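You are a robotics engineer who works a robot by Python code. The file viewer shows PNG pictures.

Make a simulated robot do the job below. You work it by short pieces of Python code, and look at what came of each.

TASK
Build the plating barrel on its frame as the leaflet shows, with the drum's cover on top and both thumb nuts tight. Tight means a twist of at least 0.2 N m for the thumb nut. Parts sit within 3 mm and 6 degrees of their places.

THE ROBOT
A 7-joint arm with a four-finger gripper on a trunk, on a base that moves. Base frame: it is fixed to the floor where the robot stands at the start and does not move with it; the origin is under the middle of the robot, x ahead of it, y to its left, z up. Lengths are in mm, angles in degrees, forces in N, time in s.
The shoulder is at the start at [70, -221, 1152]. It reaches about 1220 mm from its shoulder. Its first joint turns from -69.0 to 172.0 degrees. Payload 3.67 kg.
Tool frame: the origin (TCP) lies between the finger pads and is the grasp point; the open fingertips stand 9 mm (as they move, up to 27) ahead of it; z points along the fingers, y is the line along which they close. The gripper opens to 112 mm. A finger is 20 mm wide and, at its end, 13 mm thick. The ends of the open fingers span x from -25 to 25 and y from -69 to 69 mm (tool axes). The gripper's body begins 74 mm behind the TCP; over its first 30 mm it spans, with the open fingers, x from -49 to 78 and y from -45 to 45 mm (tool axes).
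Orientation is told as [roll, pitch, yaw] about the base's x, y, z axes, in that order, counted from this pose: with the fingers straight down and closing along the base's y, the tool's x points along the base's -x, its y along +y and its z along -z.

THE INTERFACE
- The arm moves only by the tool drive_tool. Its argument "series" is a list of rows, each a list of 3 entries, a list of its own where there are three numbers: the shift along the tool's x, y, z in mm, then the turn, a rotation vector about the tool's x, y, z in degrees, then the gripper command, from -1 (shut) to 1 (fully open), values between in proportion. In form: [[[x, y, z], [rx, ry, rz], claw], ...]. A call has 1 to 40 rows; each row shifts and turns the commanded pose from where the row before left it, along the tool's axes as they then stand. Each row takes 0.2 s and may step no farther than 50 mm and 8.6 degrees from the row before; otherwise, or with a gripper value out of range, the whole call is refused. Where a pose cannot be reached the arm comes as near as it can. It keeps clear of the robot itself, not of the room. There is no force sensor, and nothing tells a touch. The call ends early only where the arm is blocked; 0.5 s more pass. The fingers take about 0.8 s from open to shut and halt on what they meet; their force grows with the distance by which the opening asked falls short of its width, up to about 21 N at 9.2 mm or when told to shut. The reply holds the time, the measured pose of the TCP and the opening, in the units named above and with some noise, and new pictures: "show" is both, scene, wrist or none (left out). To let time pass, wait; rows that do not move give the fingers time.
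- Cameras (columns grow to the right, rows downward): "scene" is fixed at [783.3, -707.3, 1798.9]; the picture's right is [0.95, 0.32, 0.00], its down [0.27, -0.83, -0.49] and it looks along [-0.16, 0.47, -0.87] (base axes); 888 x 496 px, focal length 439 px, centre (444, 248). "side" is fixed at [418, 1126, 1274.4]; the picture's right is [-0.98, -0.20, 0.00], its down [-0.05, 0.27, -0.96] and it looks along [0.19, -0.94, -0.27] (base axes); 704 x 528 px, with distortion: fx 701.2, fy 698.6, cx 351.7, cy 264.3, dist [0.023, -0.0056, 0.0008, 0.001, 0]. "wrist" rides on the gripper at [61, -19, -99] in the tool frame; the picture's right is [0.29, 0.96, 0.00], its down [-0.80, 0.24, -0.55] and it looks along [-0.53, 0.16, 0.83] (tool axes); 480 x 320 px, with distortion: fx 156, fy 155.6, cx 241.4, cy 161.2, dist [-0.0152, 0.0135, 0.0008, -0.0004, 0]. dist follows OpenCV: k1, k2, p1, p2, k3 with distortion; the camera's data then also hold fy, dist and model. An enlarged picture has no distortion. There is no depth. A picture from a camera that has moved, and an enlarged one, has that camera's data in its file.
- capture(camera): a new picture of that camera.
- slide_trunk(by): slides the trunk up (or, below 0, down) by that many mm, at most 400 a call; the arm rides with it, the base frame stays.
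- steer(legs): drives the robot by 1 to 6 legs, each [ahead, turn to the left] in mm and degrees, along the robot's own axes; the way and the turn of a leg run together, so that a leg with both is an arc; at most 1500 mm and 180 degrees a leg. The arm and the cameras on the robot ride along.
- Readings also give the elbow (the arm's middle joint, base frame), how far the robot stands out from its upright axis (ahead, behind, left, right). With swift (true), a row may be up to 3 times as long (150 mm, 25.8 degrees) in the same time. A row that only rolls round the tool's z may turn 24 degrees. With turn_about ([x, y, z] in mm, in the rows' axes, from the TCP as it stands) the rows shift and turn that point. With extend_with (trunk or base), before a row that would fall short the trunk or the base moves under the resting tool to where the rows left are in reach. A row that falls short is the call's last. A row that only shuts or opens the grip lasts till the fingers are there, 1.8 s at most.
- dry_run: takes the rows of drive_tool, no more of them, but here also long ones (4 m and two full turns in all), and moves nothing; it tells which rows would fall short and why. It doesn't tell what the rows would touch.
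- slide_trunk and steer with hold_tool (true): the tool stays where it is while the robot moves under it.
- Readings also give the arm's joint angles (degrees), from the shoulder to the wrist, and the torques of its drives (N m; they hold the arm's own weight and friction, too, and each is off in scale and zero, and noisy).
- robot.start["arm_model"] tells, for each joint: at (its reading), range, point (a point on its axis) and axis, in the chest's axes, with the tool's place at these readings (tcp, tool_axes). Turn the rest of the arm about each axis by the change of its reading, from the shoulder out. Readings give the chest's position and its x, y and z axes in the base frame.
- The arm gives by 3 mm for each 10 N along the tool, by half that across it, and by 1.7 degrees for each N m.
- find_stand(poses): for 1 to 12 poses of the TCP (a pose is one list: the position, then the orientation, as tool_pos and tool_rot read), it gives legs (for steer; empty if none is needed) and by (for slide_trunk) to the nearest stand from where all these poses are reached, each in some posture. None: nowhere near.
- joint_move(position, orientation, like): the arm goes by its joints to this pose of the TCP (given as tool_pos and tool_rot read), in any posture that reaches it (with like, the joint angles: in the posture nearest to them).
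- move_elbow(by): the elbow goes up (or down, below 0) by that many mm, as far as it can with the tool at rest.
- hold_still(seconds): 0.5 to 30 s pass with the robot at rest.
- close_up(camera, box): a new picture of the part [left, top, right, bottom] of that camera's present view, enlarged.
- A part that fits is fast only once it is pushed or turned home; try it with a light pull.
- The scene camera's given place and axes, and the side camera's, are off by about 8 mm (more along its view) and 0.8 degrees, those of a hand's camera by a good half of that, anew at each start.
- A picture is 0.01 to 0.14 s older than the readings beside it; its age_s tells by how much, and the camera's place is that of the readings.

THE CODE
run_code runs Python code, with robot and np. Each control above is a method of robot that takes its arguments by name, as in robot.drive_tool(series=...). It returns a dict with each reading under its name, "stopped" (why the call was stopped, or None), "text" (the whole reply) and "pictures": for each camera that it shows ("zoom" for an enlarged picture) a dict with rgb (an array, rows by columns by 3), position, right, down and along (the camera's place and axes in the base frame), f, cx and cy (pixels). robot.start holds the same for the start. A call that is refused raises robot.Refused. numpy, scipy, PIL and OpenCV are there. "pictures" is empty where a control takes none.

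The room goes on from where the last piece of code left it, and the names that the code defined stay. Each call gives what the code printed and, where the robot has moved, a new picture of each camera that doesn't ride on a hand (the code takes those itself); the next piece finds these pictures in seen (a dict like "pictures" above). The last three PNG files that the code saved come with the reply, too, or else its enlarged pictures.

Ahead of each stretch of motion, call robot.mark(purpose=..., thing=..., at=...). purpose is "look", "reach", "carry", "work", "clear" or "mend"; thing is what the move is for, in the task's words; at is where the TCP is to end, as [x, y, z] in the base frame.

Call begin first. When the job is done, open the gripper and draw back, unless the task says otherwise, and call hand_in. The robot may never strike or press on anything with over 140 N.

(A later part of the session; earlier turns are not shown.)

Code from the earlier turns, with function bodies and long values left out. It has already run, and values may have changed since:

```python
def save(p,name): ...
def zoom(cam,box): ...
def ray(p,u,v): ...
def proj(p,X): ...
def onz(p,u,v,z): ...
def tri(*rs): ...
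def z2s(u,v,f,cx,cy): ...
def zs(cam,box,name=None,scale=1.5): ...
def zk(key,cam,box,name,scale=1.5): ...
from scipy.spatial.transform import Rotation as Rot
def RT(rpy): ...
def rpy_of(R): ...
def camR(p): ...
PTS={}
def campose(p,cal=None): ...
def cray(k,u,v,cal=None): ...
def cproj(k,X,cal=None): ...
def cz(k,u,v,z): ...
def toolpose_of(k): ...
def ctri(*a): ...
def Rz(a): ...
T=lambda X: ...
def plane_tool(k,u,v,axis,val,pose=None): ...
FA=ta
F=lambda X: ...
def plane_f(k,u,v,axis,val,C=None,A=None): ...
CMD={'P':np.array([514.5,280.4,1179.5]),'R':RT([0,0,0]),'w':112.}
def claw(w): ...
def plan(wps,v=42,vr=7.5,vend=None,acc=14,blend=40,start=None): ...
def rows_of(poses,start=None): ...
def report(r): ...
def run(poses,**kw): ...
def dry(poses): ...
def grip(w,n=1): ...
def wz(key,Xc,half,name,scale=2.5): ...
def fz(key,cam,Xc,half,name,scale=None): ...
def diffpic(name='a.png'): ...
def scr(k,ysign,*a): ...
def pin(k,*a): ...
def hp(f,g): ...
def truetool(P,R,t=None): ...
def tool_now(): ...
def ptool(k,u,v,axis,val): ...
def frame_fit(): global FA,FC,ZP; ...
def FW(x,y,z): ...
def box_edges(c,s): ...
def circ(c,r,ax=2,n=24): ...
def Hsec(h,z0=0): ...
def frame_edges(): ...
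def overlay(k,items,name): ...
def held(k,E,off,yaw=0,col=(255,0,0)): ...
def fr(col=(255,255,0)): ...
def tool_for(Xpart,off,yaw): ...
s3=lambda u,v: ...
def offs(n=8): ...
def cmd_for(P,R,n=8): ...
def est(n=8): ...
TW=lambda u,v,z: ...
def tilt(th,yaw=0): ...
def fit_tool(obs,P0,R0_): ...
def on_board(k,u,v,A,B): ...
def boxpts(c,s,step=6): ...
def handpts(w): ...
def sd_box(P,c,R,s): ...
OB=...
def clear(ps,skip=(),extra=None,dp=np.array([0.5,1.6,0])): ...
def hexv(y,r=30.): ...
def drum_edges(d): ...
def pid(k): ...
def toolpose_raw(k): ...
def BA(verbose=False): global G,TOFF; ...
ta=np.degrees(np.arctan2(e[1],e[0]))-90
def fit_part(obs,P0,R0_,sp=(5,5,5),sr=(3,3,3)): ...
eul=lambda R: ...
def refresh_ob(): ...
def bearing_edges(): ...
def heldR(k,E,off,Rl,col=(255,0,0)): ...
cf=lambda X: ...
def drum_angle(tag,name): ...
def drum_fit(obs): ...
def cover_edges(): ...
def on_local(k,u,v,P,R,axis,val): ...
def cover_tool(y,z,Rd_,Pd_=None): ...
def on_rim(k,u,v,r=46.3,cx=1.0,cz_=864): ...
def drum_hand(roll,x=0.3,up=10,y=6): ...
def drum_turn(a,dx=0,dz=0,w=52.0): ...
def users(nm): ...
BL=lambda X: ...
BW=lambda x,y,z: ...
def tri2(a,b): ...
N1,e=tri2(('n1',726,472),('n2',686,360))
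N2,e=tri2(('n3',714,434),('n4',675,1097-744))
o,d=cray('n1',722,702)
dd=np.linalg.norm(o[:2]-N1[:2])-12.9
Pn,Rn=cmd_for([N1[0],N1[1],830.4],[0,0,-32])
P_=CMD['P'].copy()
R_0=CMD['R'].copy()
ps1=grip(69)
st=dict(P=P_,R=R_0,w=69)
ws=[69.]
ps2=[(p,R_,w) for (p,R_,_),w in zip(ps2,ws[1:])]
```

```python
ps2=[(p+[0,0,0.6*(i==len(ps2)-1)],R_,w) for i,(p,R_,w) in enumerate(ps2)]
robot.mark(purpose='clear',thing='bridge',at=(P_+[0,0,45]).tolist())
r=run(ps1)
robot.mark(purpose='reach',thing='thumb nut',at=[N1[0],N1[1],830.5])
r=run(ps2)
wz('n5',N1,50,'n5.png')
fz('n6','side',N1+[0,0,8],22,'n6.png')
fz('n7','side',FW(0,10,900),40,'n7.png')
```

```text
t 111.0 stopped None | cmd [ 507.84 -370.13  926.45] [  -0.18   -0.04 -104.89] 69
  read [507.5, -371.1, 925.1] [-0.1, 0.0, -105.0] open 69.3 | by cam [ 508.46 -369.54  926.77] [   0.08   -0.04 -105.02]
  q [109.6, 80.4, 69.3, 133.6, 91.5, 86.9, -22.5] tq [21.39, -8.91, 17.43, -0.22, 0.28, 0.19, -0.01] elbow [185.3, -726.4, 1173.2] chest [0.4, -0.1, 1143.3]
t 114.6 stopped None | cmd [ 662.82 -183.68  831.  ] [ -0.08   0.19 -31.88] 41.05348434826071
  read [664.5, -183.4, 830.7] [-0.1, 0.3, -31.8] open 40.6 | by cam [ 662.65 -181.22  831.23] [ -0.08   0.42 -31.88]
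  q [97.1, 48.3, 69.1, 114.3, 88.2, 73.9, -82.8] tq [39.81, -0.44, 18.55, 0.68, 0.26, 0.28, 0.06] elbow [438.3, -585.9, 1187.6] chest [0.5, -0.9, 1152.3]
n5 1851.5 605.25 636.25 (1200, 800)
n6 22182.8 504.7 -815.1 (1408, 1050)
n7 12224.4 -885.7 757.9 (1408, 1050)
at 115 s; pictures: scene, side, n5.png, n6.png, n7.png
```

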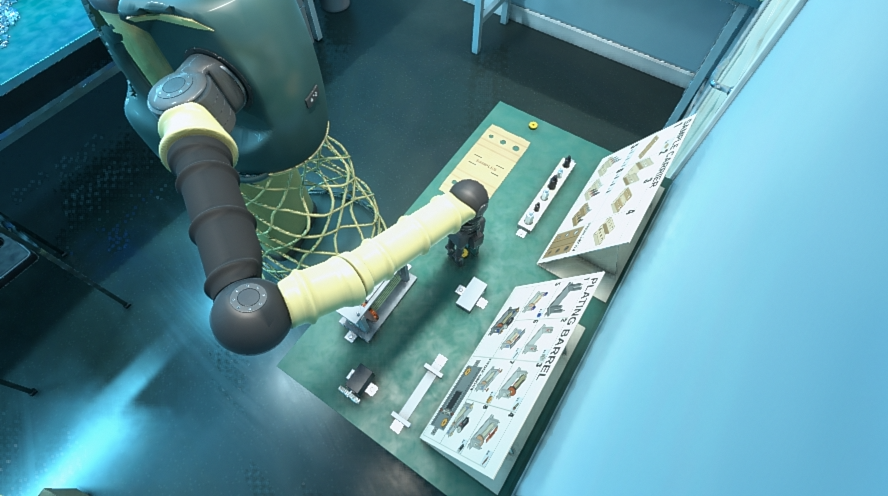

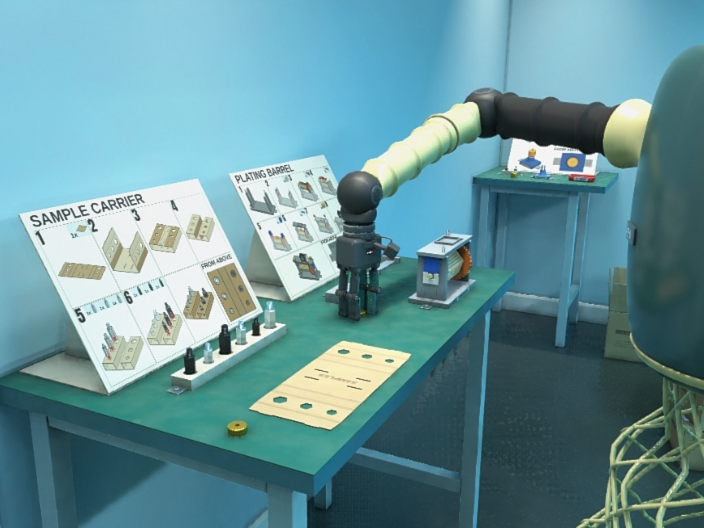

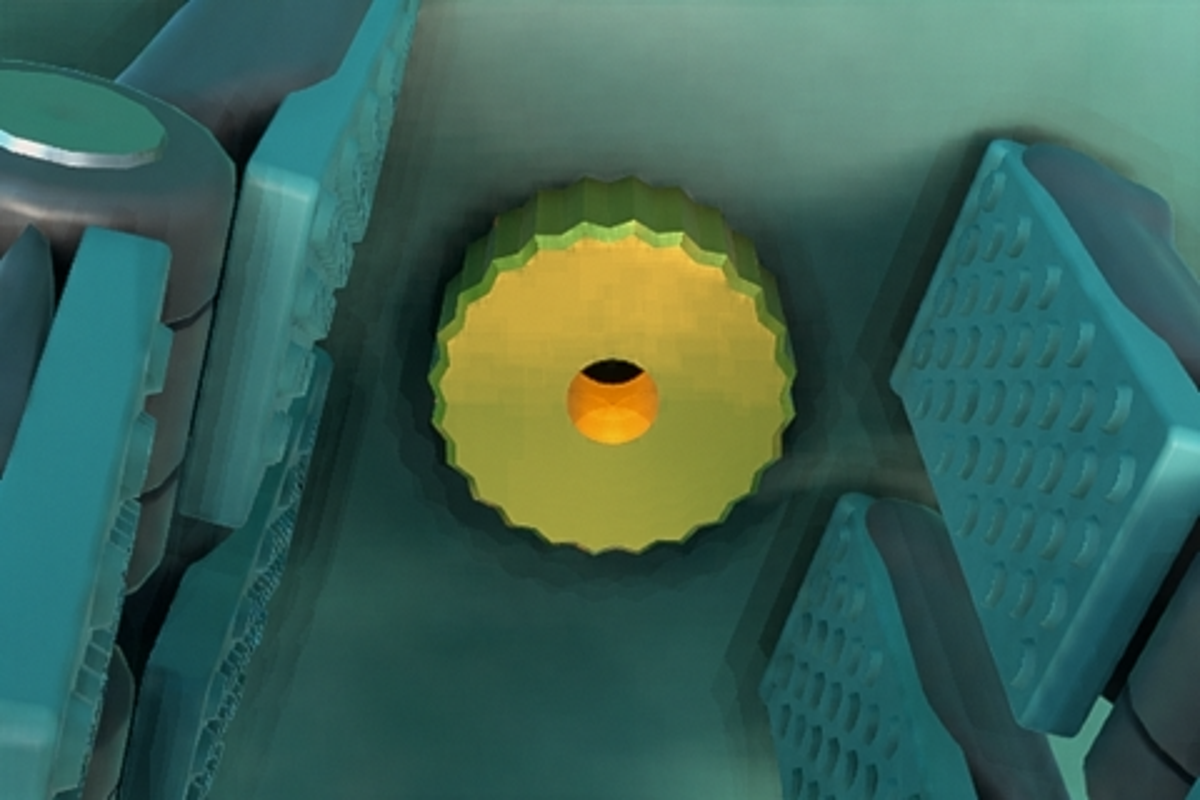

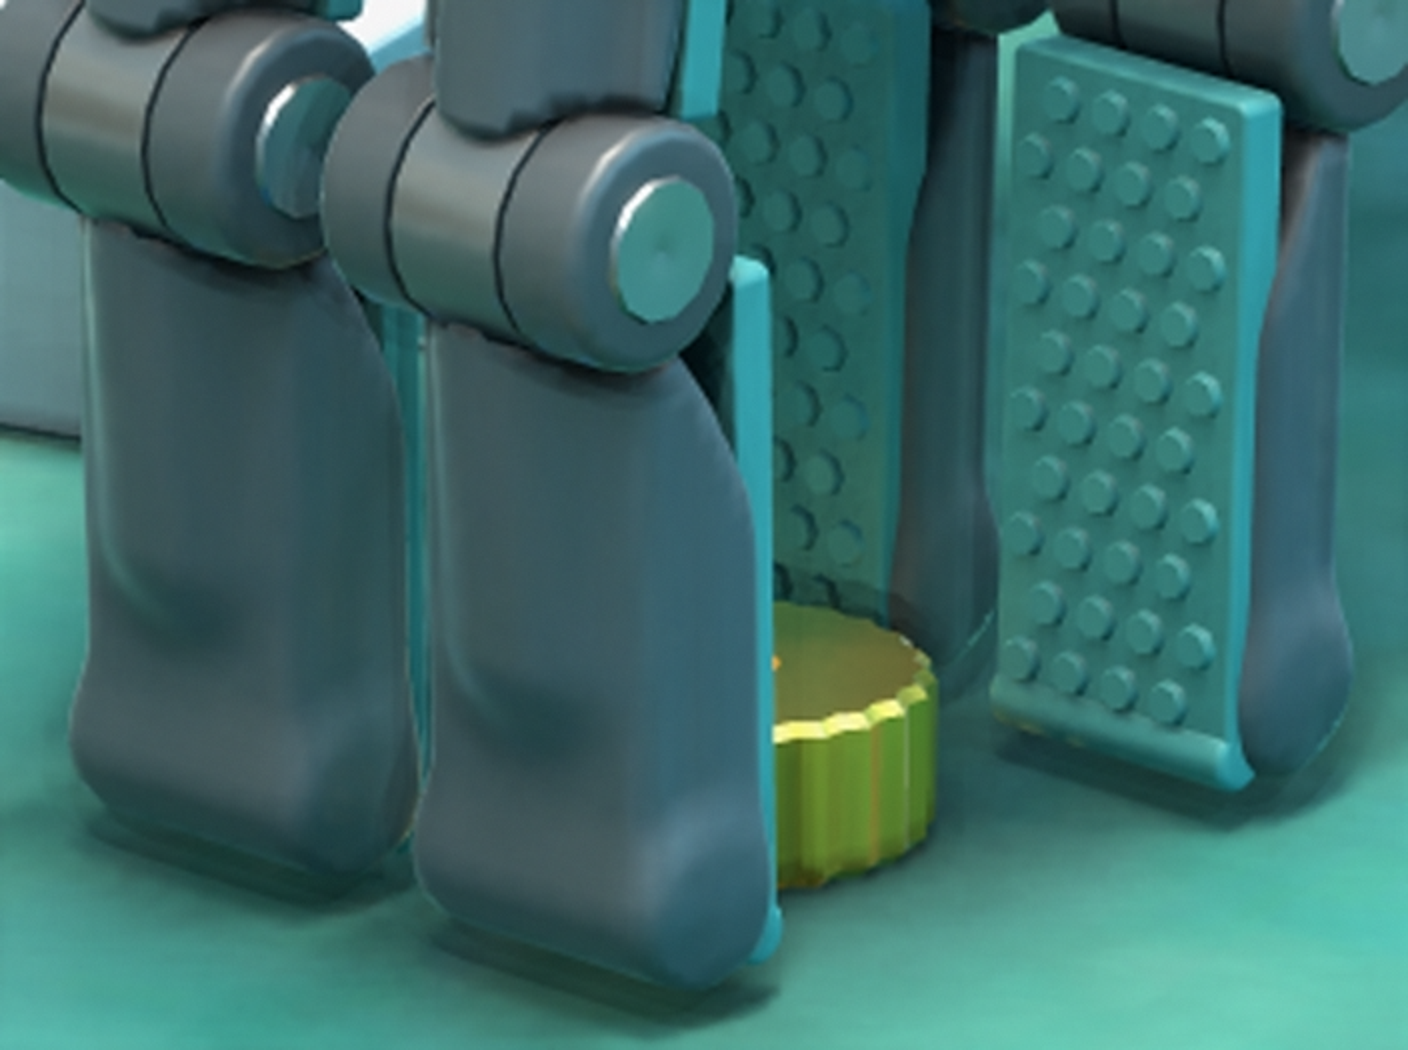

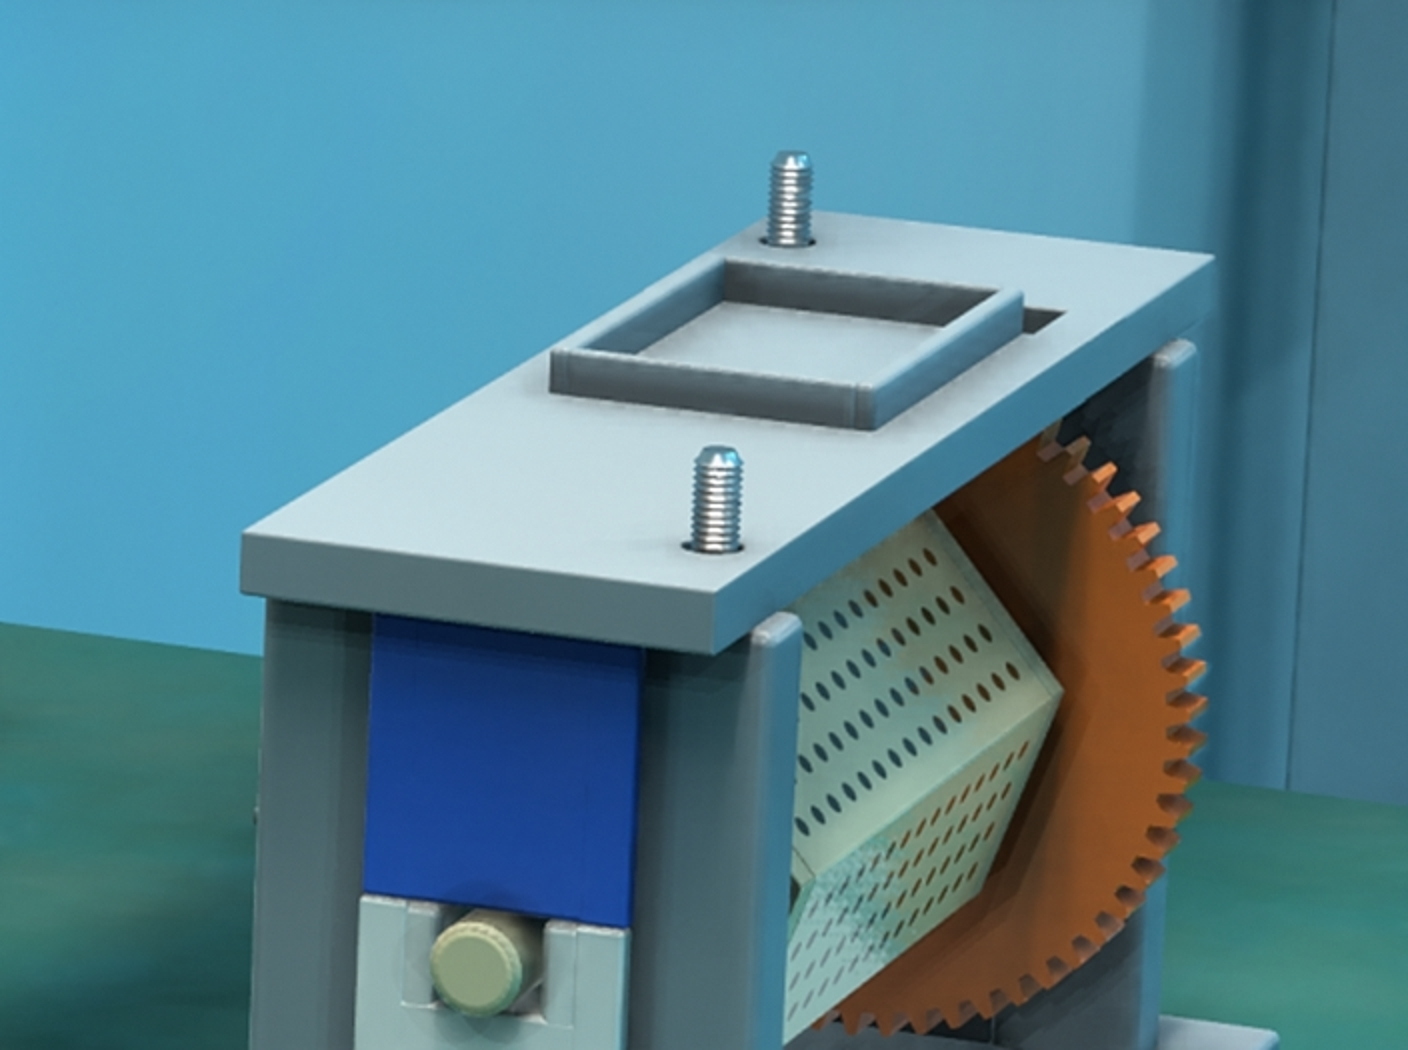

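```python
for zz in(19.5,20.3,21): print(ptool('n5',613,402,2,zz),np.linalg.norm(ptool('n5',428,378,2,zz+.8)-ptool('n5',797,414,2,zz+.8)))
print('pad tips',[ptool('n5',u,v,1,20.3) for u,v in [(893,383),(998,142),(760,692),(848,495)]])
print(ptool('n6',1240,790,1,-20.3),ptool('n6',993,712,1,-20.3),cz('n6',1240,790,800))
```

```text
[ 0.86 -0.38 19.5 ] 27.112326973698803
[ 0.49 -0.26 20.3 ] 27.28910374653083
[ 0.16 -0.16 21.  ] 27.443783422758845
pad tips [array([ 5.81, 20.3 , 25.35]), array([25.39, 20.3 , 24.85]), array([-24.27,  20.3 ,  25.69]), array([-3.89, 20.3 , 24.67])]
[ 26.11 -20.3   27.47] [  4.97 -20.3   27.34] [ 631.01 -196.19  800.  ]
at 115 s; pictures: none, as the robot has not moved
```

```python
r=run(grip(12))
wz('n8',N1,50,'n8.png')
fz('n9','side',N1+[0,0,8],22,'n9.png')
```

```text
t 115.2 stopped None | cmd [ 662.82 -183.68  831.  ] [ -0.08   0.19 -31.88] 12
  read [664.4, -183.9, 830.4] [-0.1, 0.4, -31.9] open 23.1 | by cam [ 662.5 -181.7  830.9] [ -0.08   0.45 -31.89]
  q [97.1, 48.4, 69.1, 114.3, 88.2, 73.9, -82.8] tq [41.2, -1.05, 19.07, -0.19, 0.33, 0.42, 0.03] elbow [438.3, -585.9, 1187.6] chest [0.4, -1.0, 1152.3]
n8 1865.75 592.75 631.75 (1200, 800)
n9 22182.8 504.7 -815.1 (1408, 1050)
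at 115 s; pictures: scene, side, n8.png, n9.png
```

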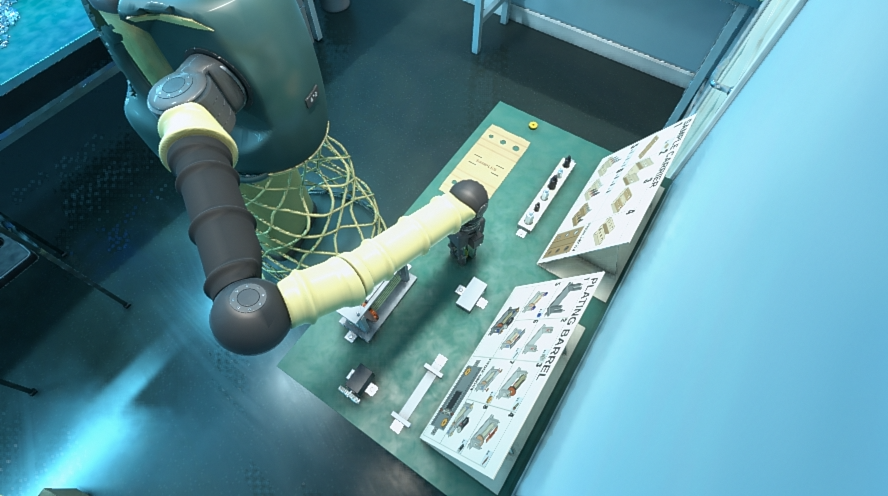

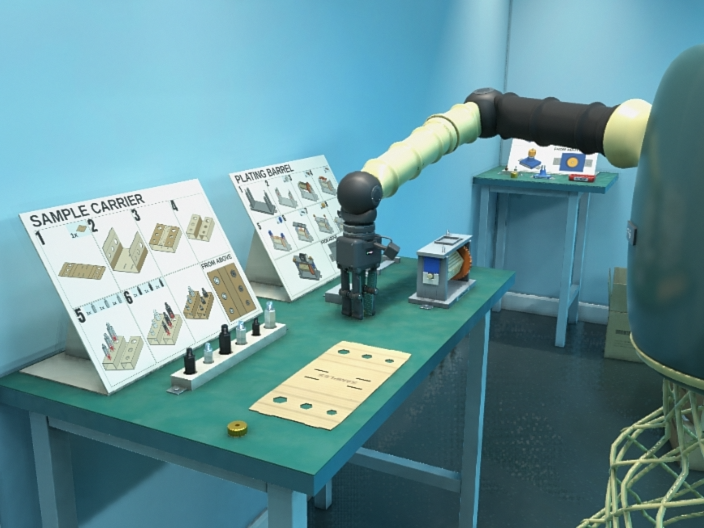

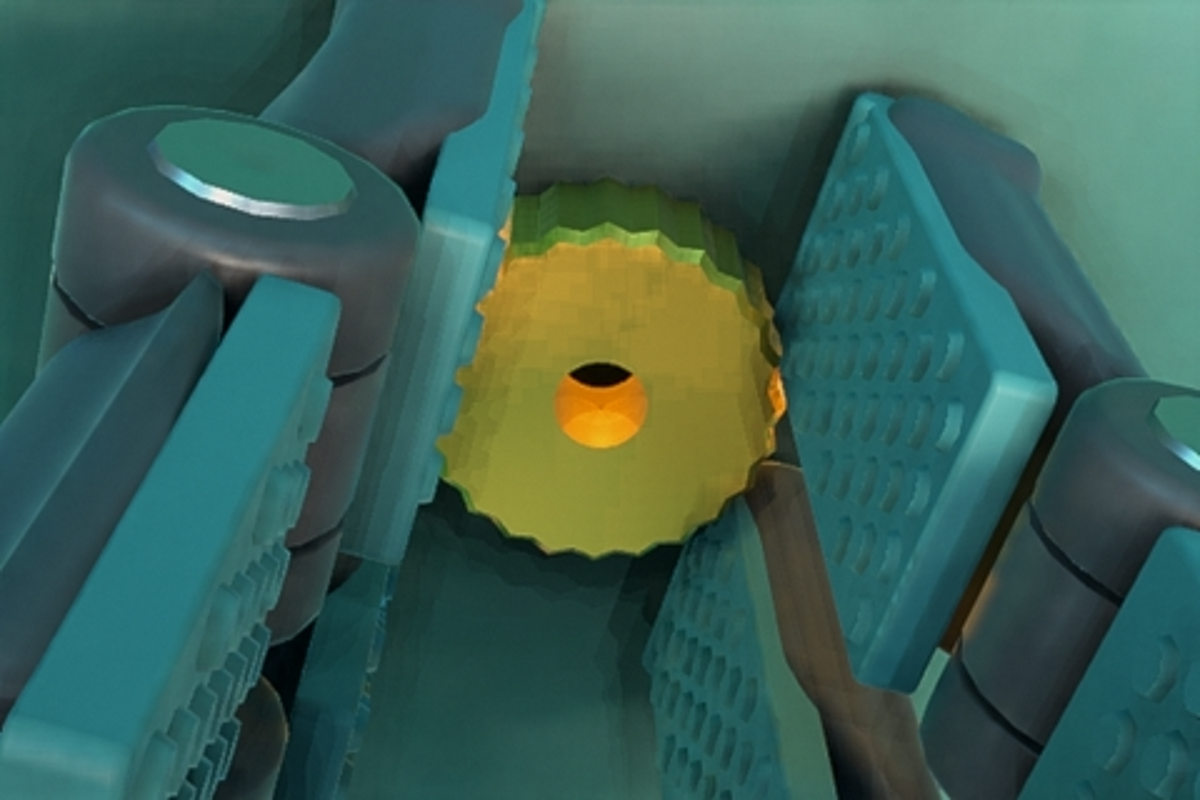

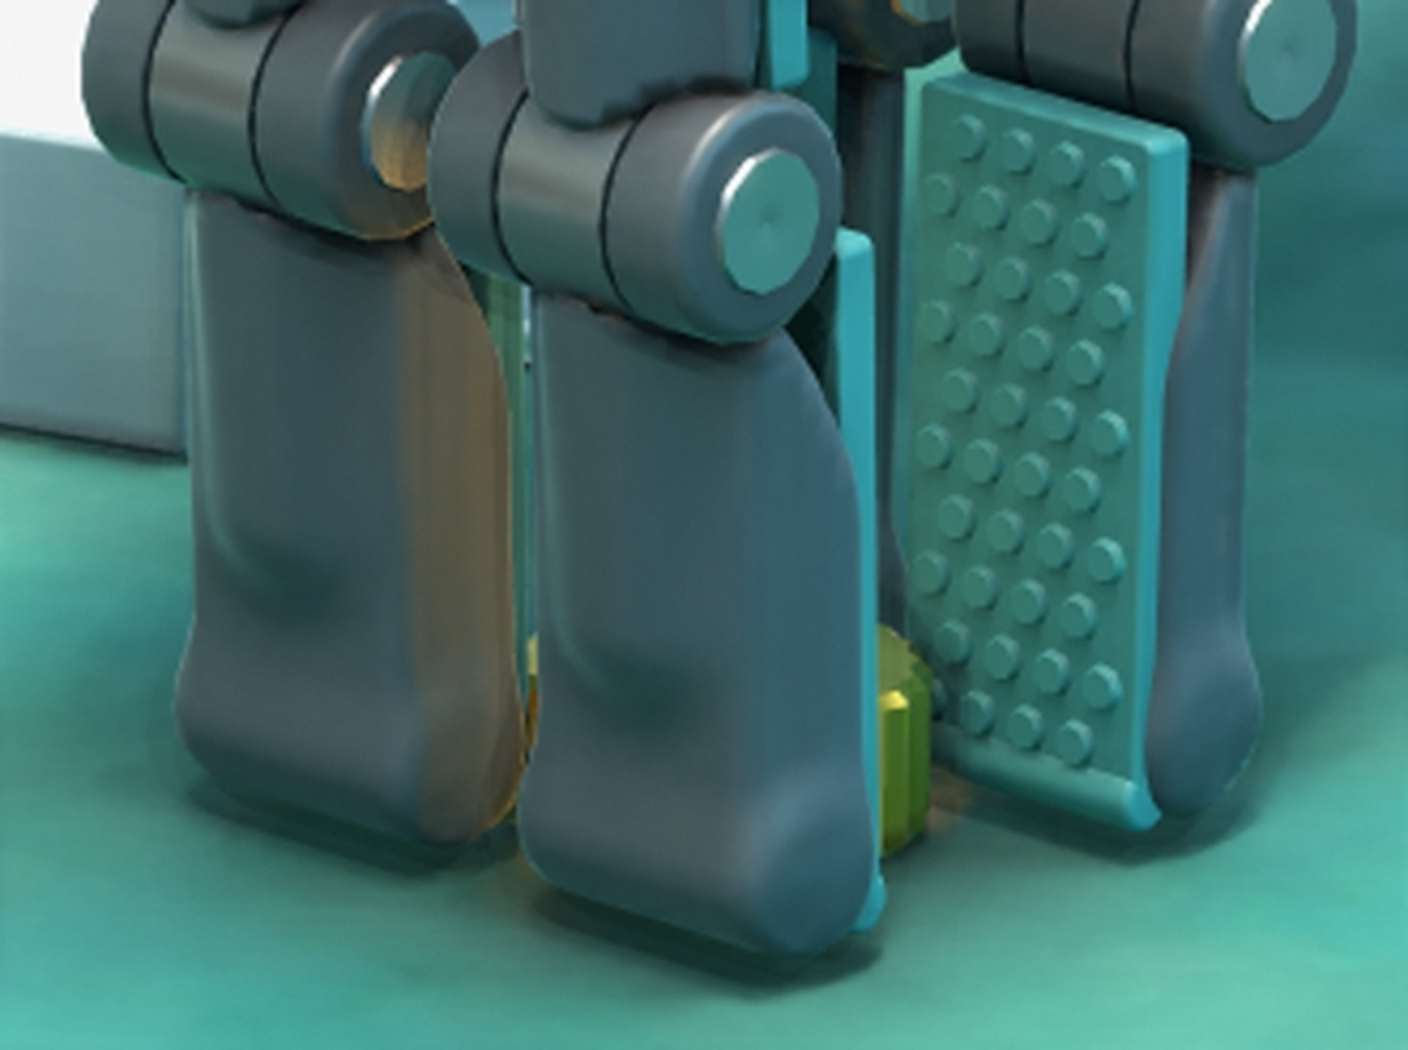

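```python
print(ptool('n8',601,405,2,20.2))
NOFF=np.array([0.4,-0.1,31.2])
npnts=boxpts((0,0,25.7),(27,27,11),5)
SL=PTS['studL'].copy();SR=PTS['studR'].copy()
Rt_=RT([0,0,44]);Pt_=np.array([SL[0],SL[1],927.9+31.2+3.0])-Rt_@np.array([0.4,-0.1,0])
Pc,Rc=cmd_for(Pt_,Rt_)
P_=CMD['P'].copy()
Rm=lambda a,R_:Rz(a)@R_
ps=plan([(P_+[0,0,35],None,None),(P_+[-40,-28,135],Rm(-45,Rc),None),(Pc+[0,0,26],Rm(-4,Rc),None),(Pc,Rc,None,12)],v=46,vr=8.2,blend=40)
clear(ps,extra=(npnts,23),dp=np.array([0,1.0,-1.5]));dry(ps)
for p in ps: print(p[0],rpy_of(p[1]),round(p[2],1))
rows=rows_of(ps)+[[[0,0,0],[0,0,22],-1]]*15
print(robot.dry_run(series=rows)['text'])
```

```text
[-0.17 -0.03 20.2 ]
clear {'table': (13.2, 0), 'postsL': (21.9, 13), 'studL': (2.0, 13), 'bridgeF': (13.9, 13)}
14 rows; every row is in reach
[ 662.82 -183.68  844.89] [ -0.08   0.19 -31.88] 12.0
[ 660.99 -184.96  869.26] [ -0.08   0.19 -30.46] 12.0
[ 651.78 -191.41  893.6 ] [ -0.04   0.17 -23.33] 12.0
[ 641.24 -198.78  919.93] [  0.     0.14 -15.17] 12.0
[ 630.65 -206.19  946.17] [ 0.04  0.11 -7.02] 12.0
[ 615.56 -216.54  964.68] [0.06 0.08 1.14] 12.0
[ 593.67 -231.3   971.57] [0.07 0.08 9.3 ] 12.0
[ 570.37 -246.98  976.02] [ 0.07  0.08 17.46] 12.0
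[ 547.06 -262.66  980.47] [ 0.07  0.08 25.61] 12.0
[ 525.79 -276.98  984.53] [ 0.07  0.08 33.06] 12.0
[ 511.36 -286.69  987.28] [ 0.07  0.08 38.11] 12.0
[ 506.33 -290.08  982.95] [ 0.07  0.08 40.69] 12.0
[ 505.69 -290.5   972.39] [ 0.07  0.08 42.56] 12.0
[ 505.69 -290.5   962.37] [ 0.07  0.08 44.1 ] 12.0
every row is in reach
at 115 s; pictures: scene, side
```

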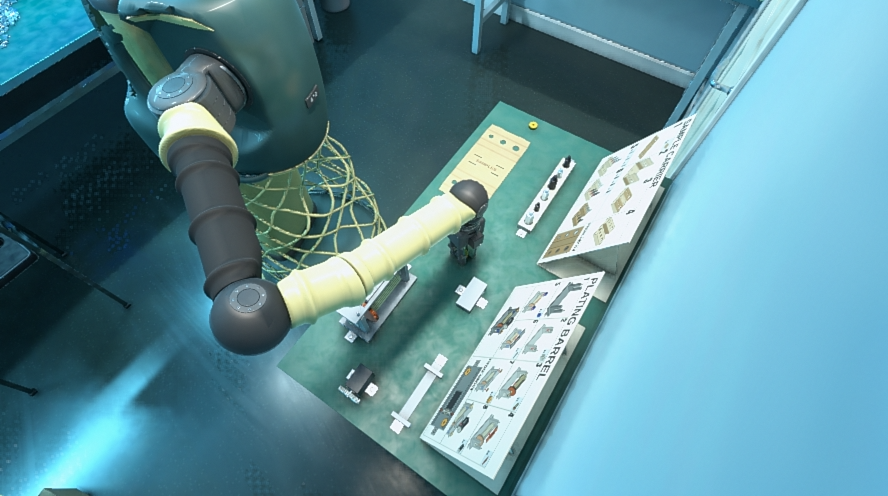

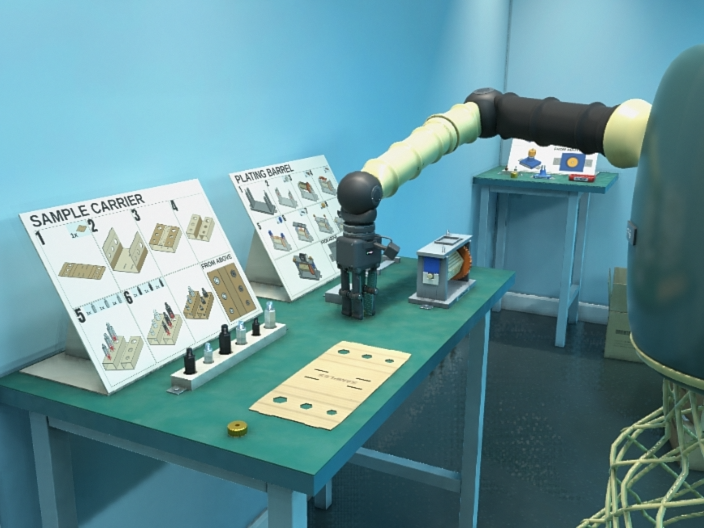

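```python
Pc,Rc=cmd_for([SL[0],SL[1],962.0],Rt_)
ps=plan([(P_+[0,0,35],None,None),(P_+[-40,-28,135],Rm(-45,Rc),None),(Pc+[0,0,26],Rm(-4,Rc),None),(Pc,Rc,None,12)],v=46,vr=8.2,blend=40)
robot.mark(purpose='carry',thing='thumb nut',at=[SL[0],SL[1],957.0])
r=run(ps)
wz('n10',SL,75,'n10.png')
fz('n11','side',SL+[0,0,0],18,'n11.png')
fz('n12','scene',SL+[0,0,0],22,'n12.png')
print(F(est()[0]),F(tool_now()[0]),F(SL))
```

```text
t 118.5 stopped None | cmd [ 505.47 -290.85  962.27] [ 0.07  0.08 44.1 ] 12.0
  read [506.4, -294.1, 961.3] [0.1, 0.1, 44.2] open 23.1 | by cam [ 505.48 -292.85  961.73] [ 0.2   0.13 44.2 ]
  q [107.4, 71.9, 74.4, 136.2, 94.5, 86.9, -160.8] tq [26.02, -7.84, 16.48, -1.05, 0.22, 0.21, 0.05] elbow [259.6, -706.2, 1207.5] chest [0.1, -1.8, 1157.3]
n10 1237.75 579.0 586.75 (1200, 800)
n11 22182.8 -2180.9 1089.5 (1408, 1050)
n12 10530.45 2058.25 384.25 (1332, 744)
[-22.26  79.83 962.03] [-20.37  76.95 961.72] [-22.37  80.28 927.69]
at 118 s; pictures: scene, side, n10.png, n11.png, n12.png
```

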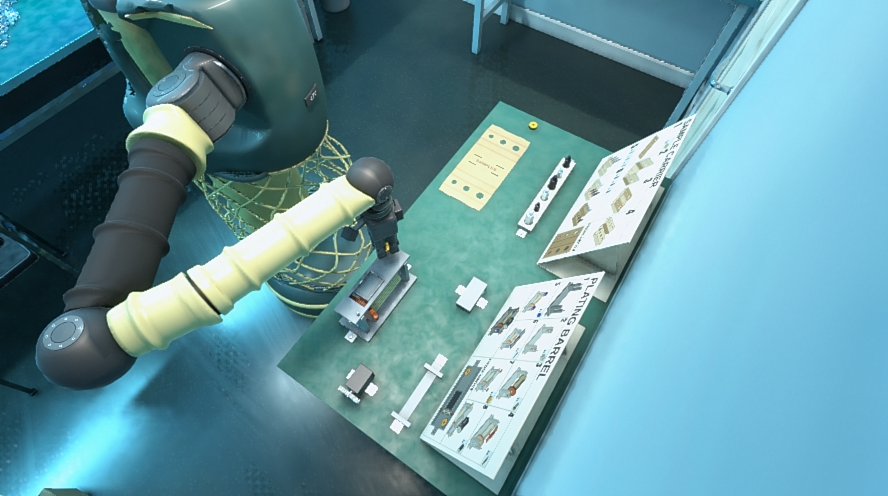

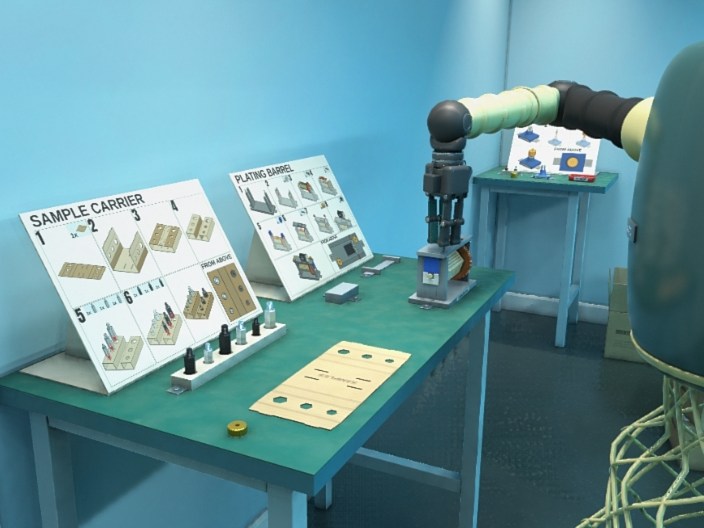

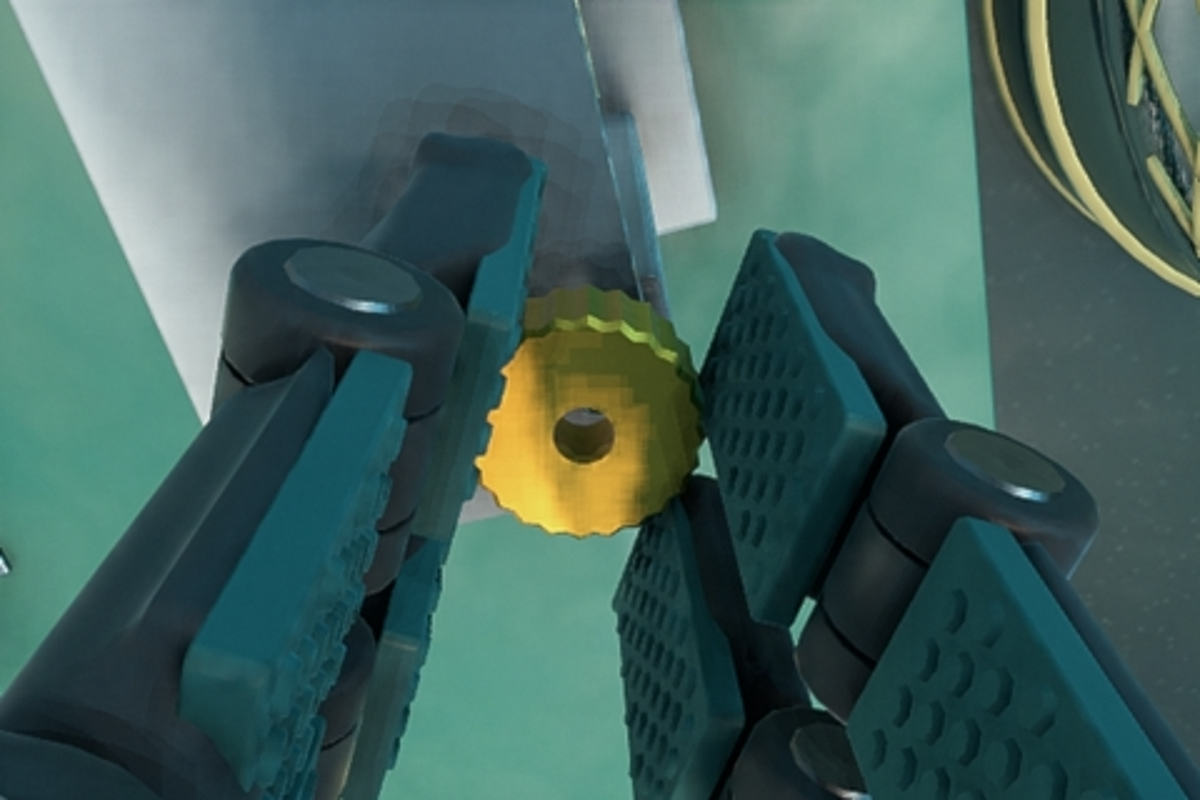

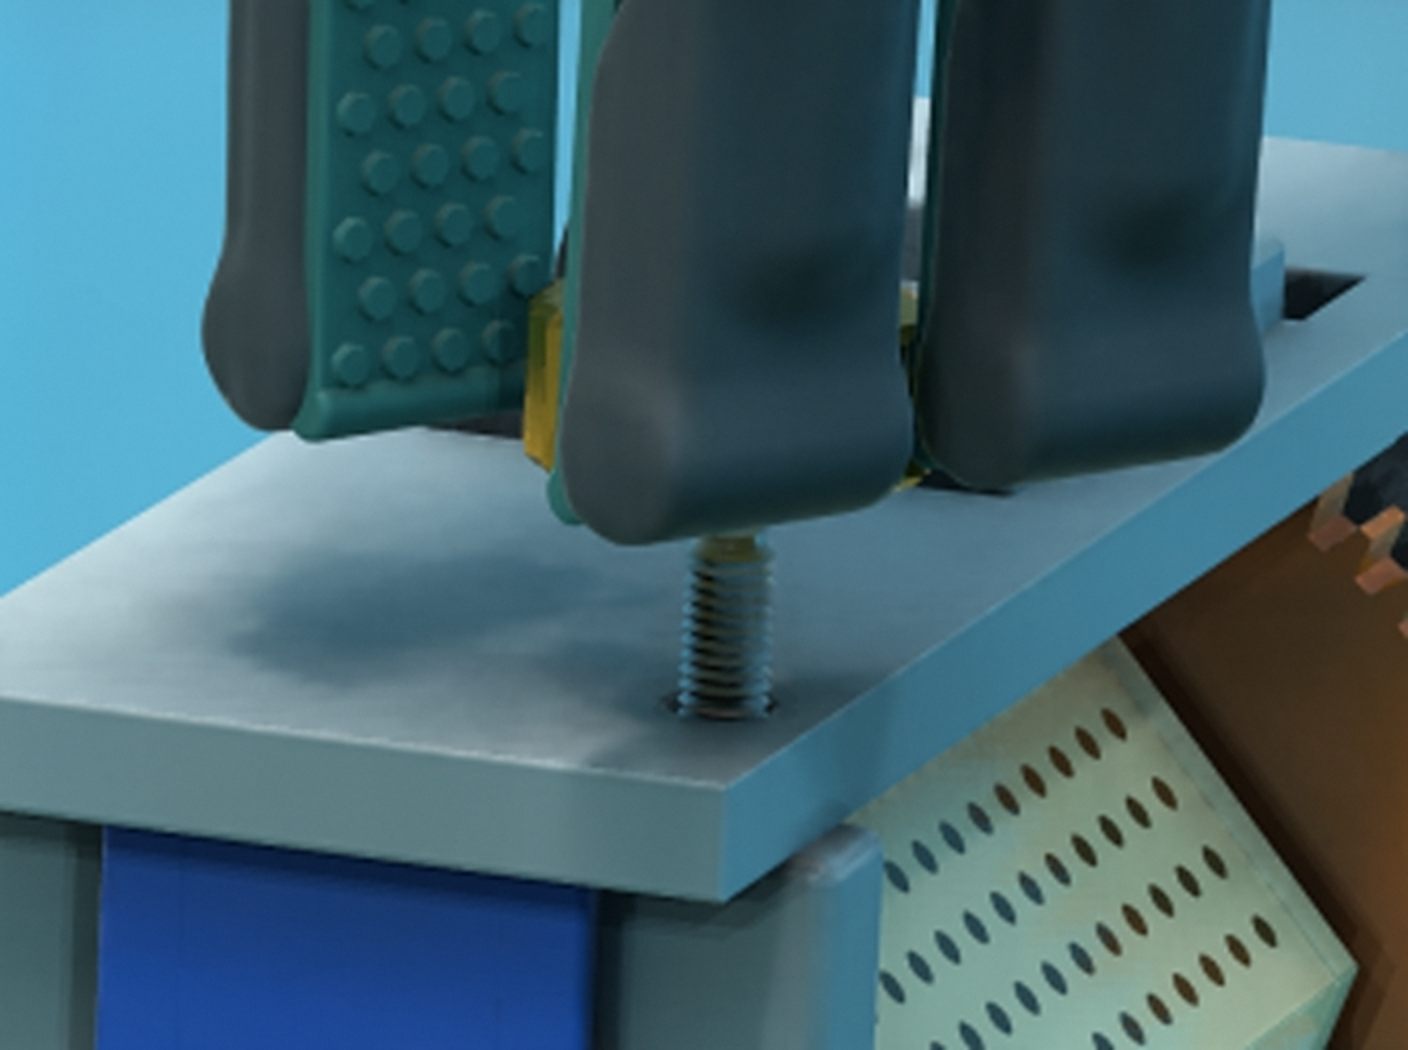

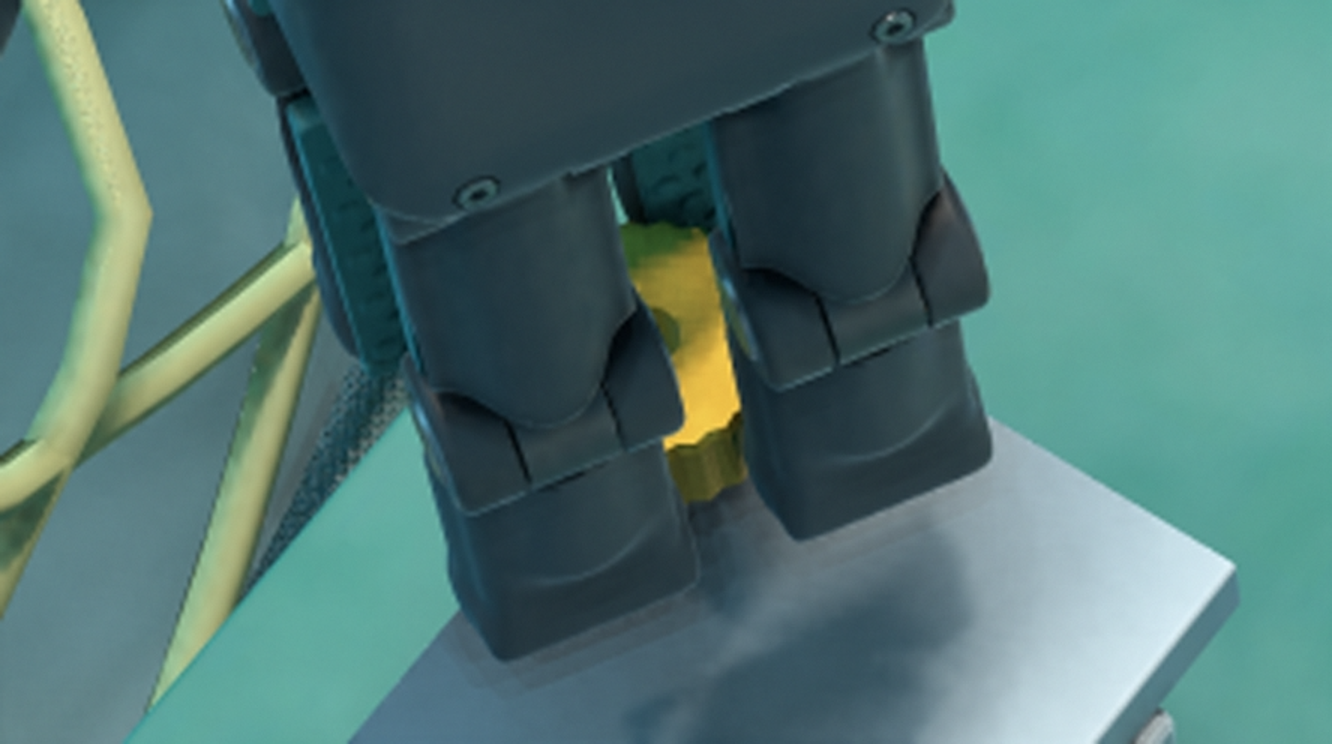

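```python
def edge_fix(k,near,far,end,zz,endy=99.8,xc=0.15):
    Pt,Rt=truetool(*toolpose_of(k));Rl=Rz(-FA)@Rt
    f=lambda pts:np.array([Rl@ptool(k,u,v,2,zz) for u,v in pts])
    n,fa,e=f(near),f(far),f(end)
    print('near',n[:,:2].round(2).tolist(),'far',fa[:,:2].round(2).tolist(),'end',e[:,:2].round(2).tolist())
    return n,fa,e
for zz in(45.5,46.5):
    edge_fix('n10',[(578,1),(602,115),(640,293)],[(11,1),(100,200),(207,425)],[(462,523),(508,515)],zz)
print('nut',ptool('n10',583,435,2,20.2))
X,e=tri2(('n12',1236,568),('n7',242,532));print('corner fl',F(X),e)
print('side: nut left',plane_f('n11',524,420,1,77),'stud',plane_f('n11',729,560,1,80.2))
```

```text
near [[-9.05, -38.88], [-8.83, -26.68], [-8.51, -5.06]] far [[50.96, -53.82], [51.18, -31.68], [50.67, -1.26]] end [[22.46, 21.14], [15.94, 21.45]]
near [[-9.02, -38.74], [-8.8, -26.46], [-8.48, -4.69]] far [[51.39, -53.79], [51.62, -31.49], [51.11, -0.87]] end [[22.7, 21.68], [16.14, 21.99]]
nut [-0.06 -0.23 20.2 ]
corner fl [ 30.36  98.89 915.6 ] 0.26781895457785315
side: nut left [ -7.03  77.   932.97] stud [-22.66  80.2  926.05]
at 118 s; pictures: none, as the robot has not moved
```

```python
r=run([(CMD['P']+Rz(FA)@np.array([-1.7,2.4,-1.4]),CMD['R'],12.)])
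wz('n13',SL,75,'n13.png')
fz('n14','side',SL+[0,0,0],18,'n14.png')
print(F(tool_now()[0]),F(SL))
```

```text
t 119.2 stopped None | cmd [ 504.45 -288.1   960.87] [ 0.07  0.08 44.1 ] 12.0
  read [506.3, -290.2, 959.2] [0.1, 0.1, 44.2] open 23.1 | by cam [ 504.16 -288.78  959.91] [ 0.21  0.15 44.18]
  q [107.2, 71.5, 74.3, 136.3, 94.2, 86.6, -160.3] tq [26.54, -7.36, 16.81, -0.65, 0.41, 0.26, 0.11] elbow [259.3, -702.2, 1205.3] chest [0.4, -1.6, 1157.3]
n13 1238.75 603.25 602.5 (1200, 800)
n14 22182.8 -2180.9 1089.5 (1408, 1050)
[-22.69  80.54 959.9 ] [-22.37  80.28 927.69]
at 119 s; pictures: scene, side, n13.png, n14.png
```

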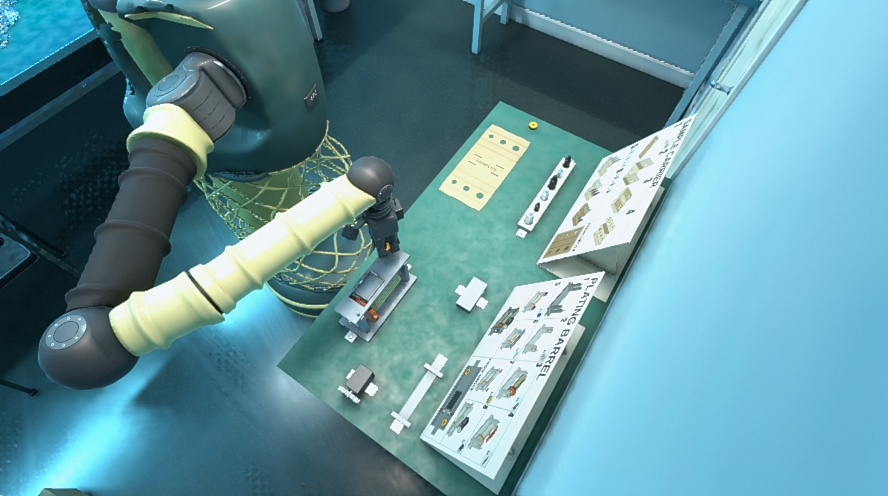

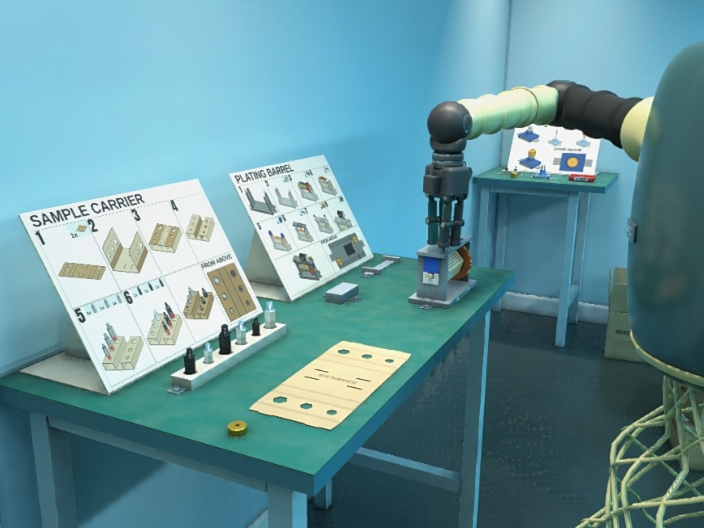

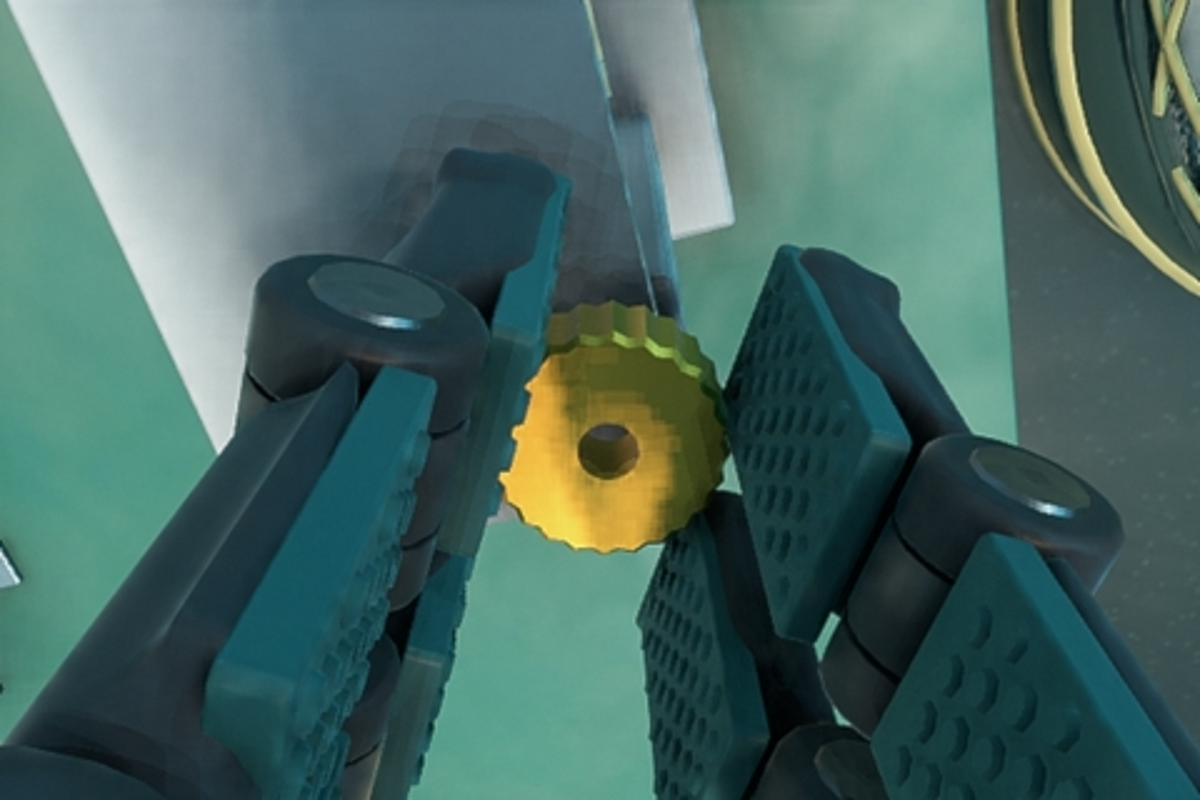

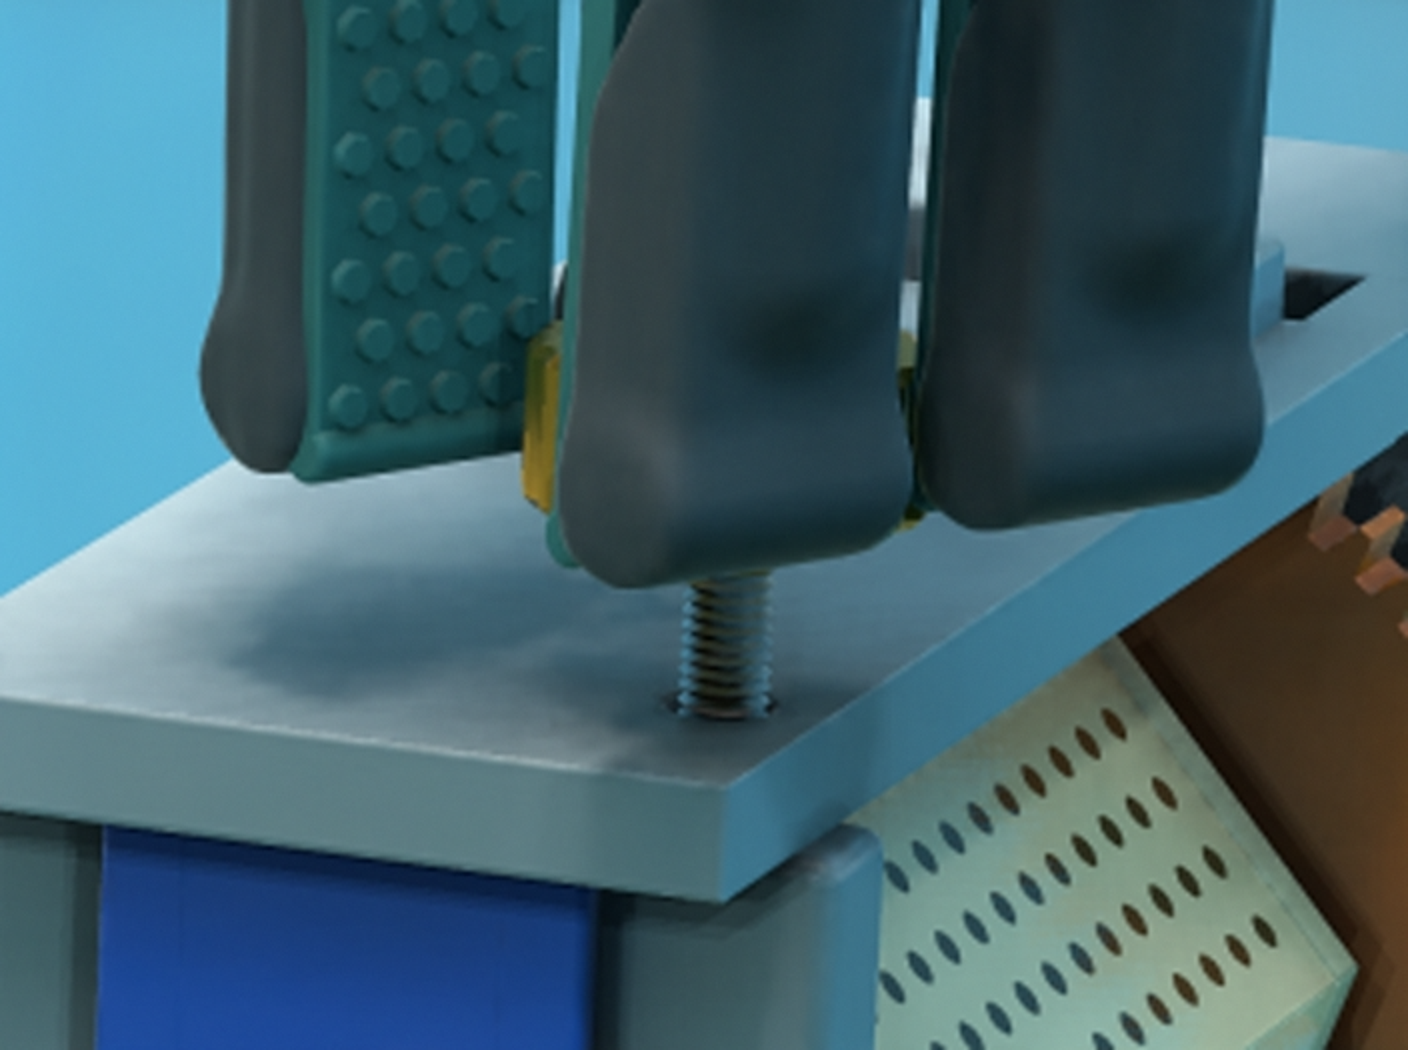

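```python
for zz in(43.5,44.5):
    edge_fix('n13',[(586,1),(612,115),(654,308)],[(9,1),(100,200),(219,455)],[(488,523),(515,519)],zz)
o,d=cray('n14',523,460);dd=np.cross(np.r_[d[:2],0]/np.linalg.norm(d[:2]),np.r_[SL[:2]-o[:2],0])[2];print('stud to nut silhouette',dd)
o,d=cray('n14',727,640);dd=np.cross(np.r_[d[:2],0]/np.linalg.norm(d[:2]),np.r_[SL[:2]-o[:2],0])[2];print('stud check',dd)
print(plane_f('n14',524,497,1,84.5),plane_f('n14',527,345,1,84.5))
```

```text
near [[-7.82, -41.03], [-7.75, -29.11], [-7.39, -6.16]] far [[52.0, -55.94], [52.17, -34.38], [52.14, -0.52]] end [[21.0, 17.75], [17.29, 18.04]]
near [[-7.78, -40.9], [-7.71, -28.91], [-7.35, -5.8]] far [[52.45, -55.92], [52.62, -34.22], [52.59, -0.12]] end [[21.24, 18.27], [17.5, 18.56]]
stud to nut silhouette -13.39189390442246
stud check 0.4160207143896457
[ -9.84  84.5  929.7 ] [ -9.58  84.5  939.92]
at 119 s; pictures: none, as the robot has not moved
```

```python
P1=CMD['P']+Rz(FA)@np.array([-0.2,-0.6,-0.6])
r=run([(P1,CMD['R'],12.),(P1+[0,0,-1.8],CMD['R'],12.),(P1+[0,0,-3.6],CMD['R'],12.)])
wz('n15',SL,50,'n15.png')
fz('n16','side',SL+[0,0,0],18,'n16.png')
print(F(tool_now()[0]),F(SL))
```

```text
t 120.3 stopped None | cmd [ 504.1  -288.62  956.67] [ 0.07  0.08 44.1 ] 12.0
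  read [504.3, -290.0, 955.3] [0.0, 0.0, 44.2] open 23.1 | by cam [ 501.9  -288.39  955.94] [ 0.13  0.01 44.21]
  q [107.0, 71.6, 74.0, 136.5, 93.8, 86.4, -160.1] tq [25.51, -7.73, 16.55, -0.3, 0.46, 0.18, 0.14] elbow [261.3, -702.1, 1206.7] chest [0.3, -1.7, 1157.3]
n15 1851.5 629.0 672.0 (1200, 800)
n16 22182.8 -2180.9 1089.5 (1408, 1050)
[-24.97  80.34 955.92] [-22.37  80.28 927.69]
at 120 s; pictures: scene, side, n15.png, n16.png
```

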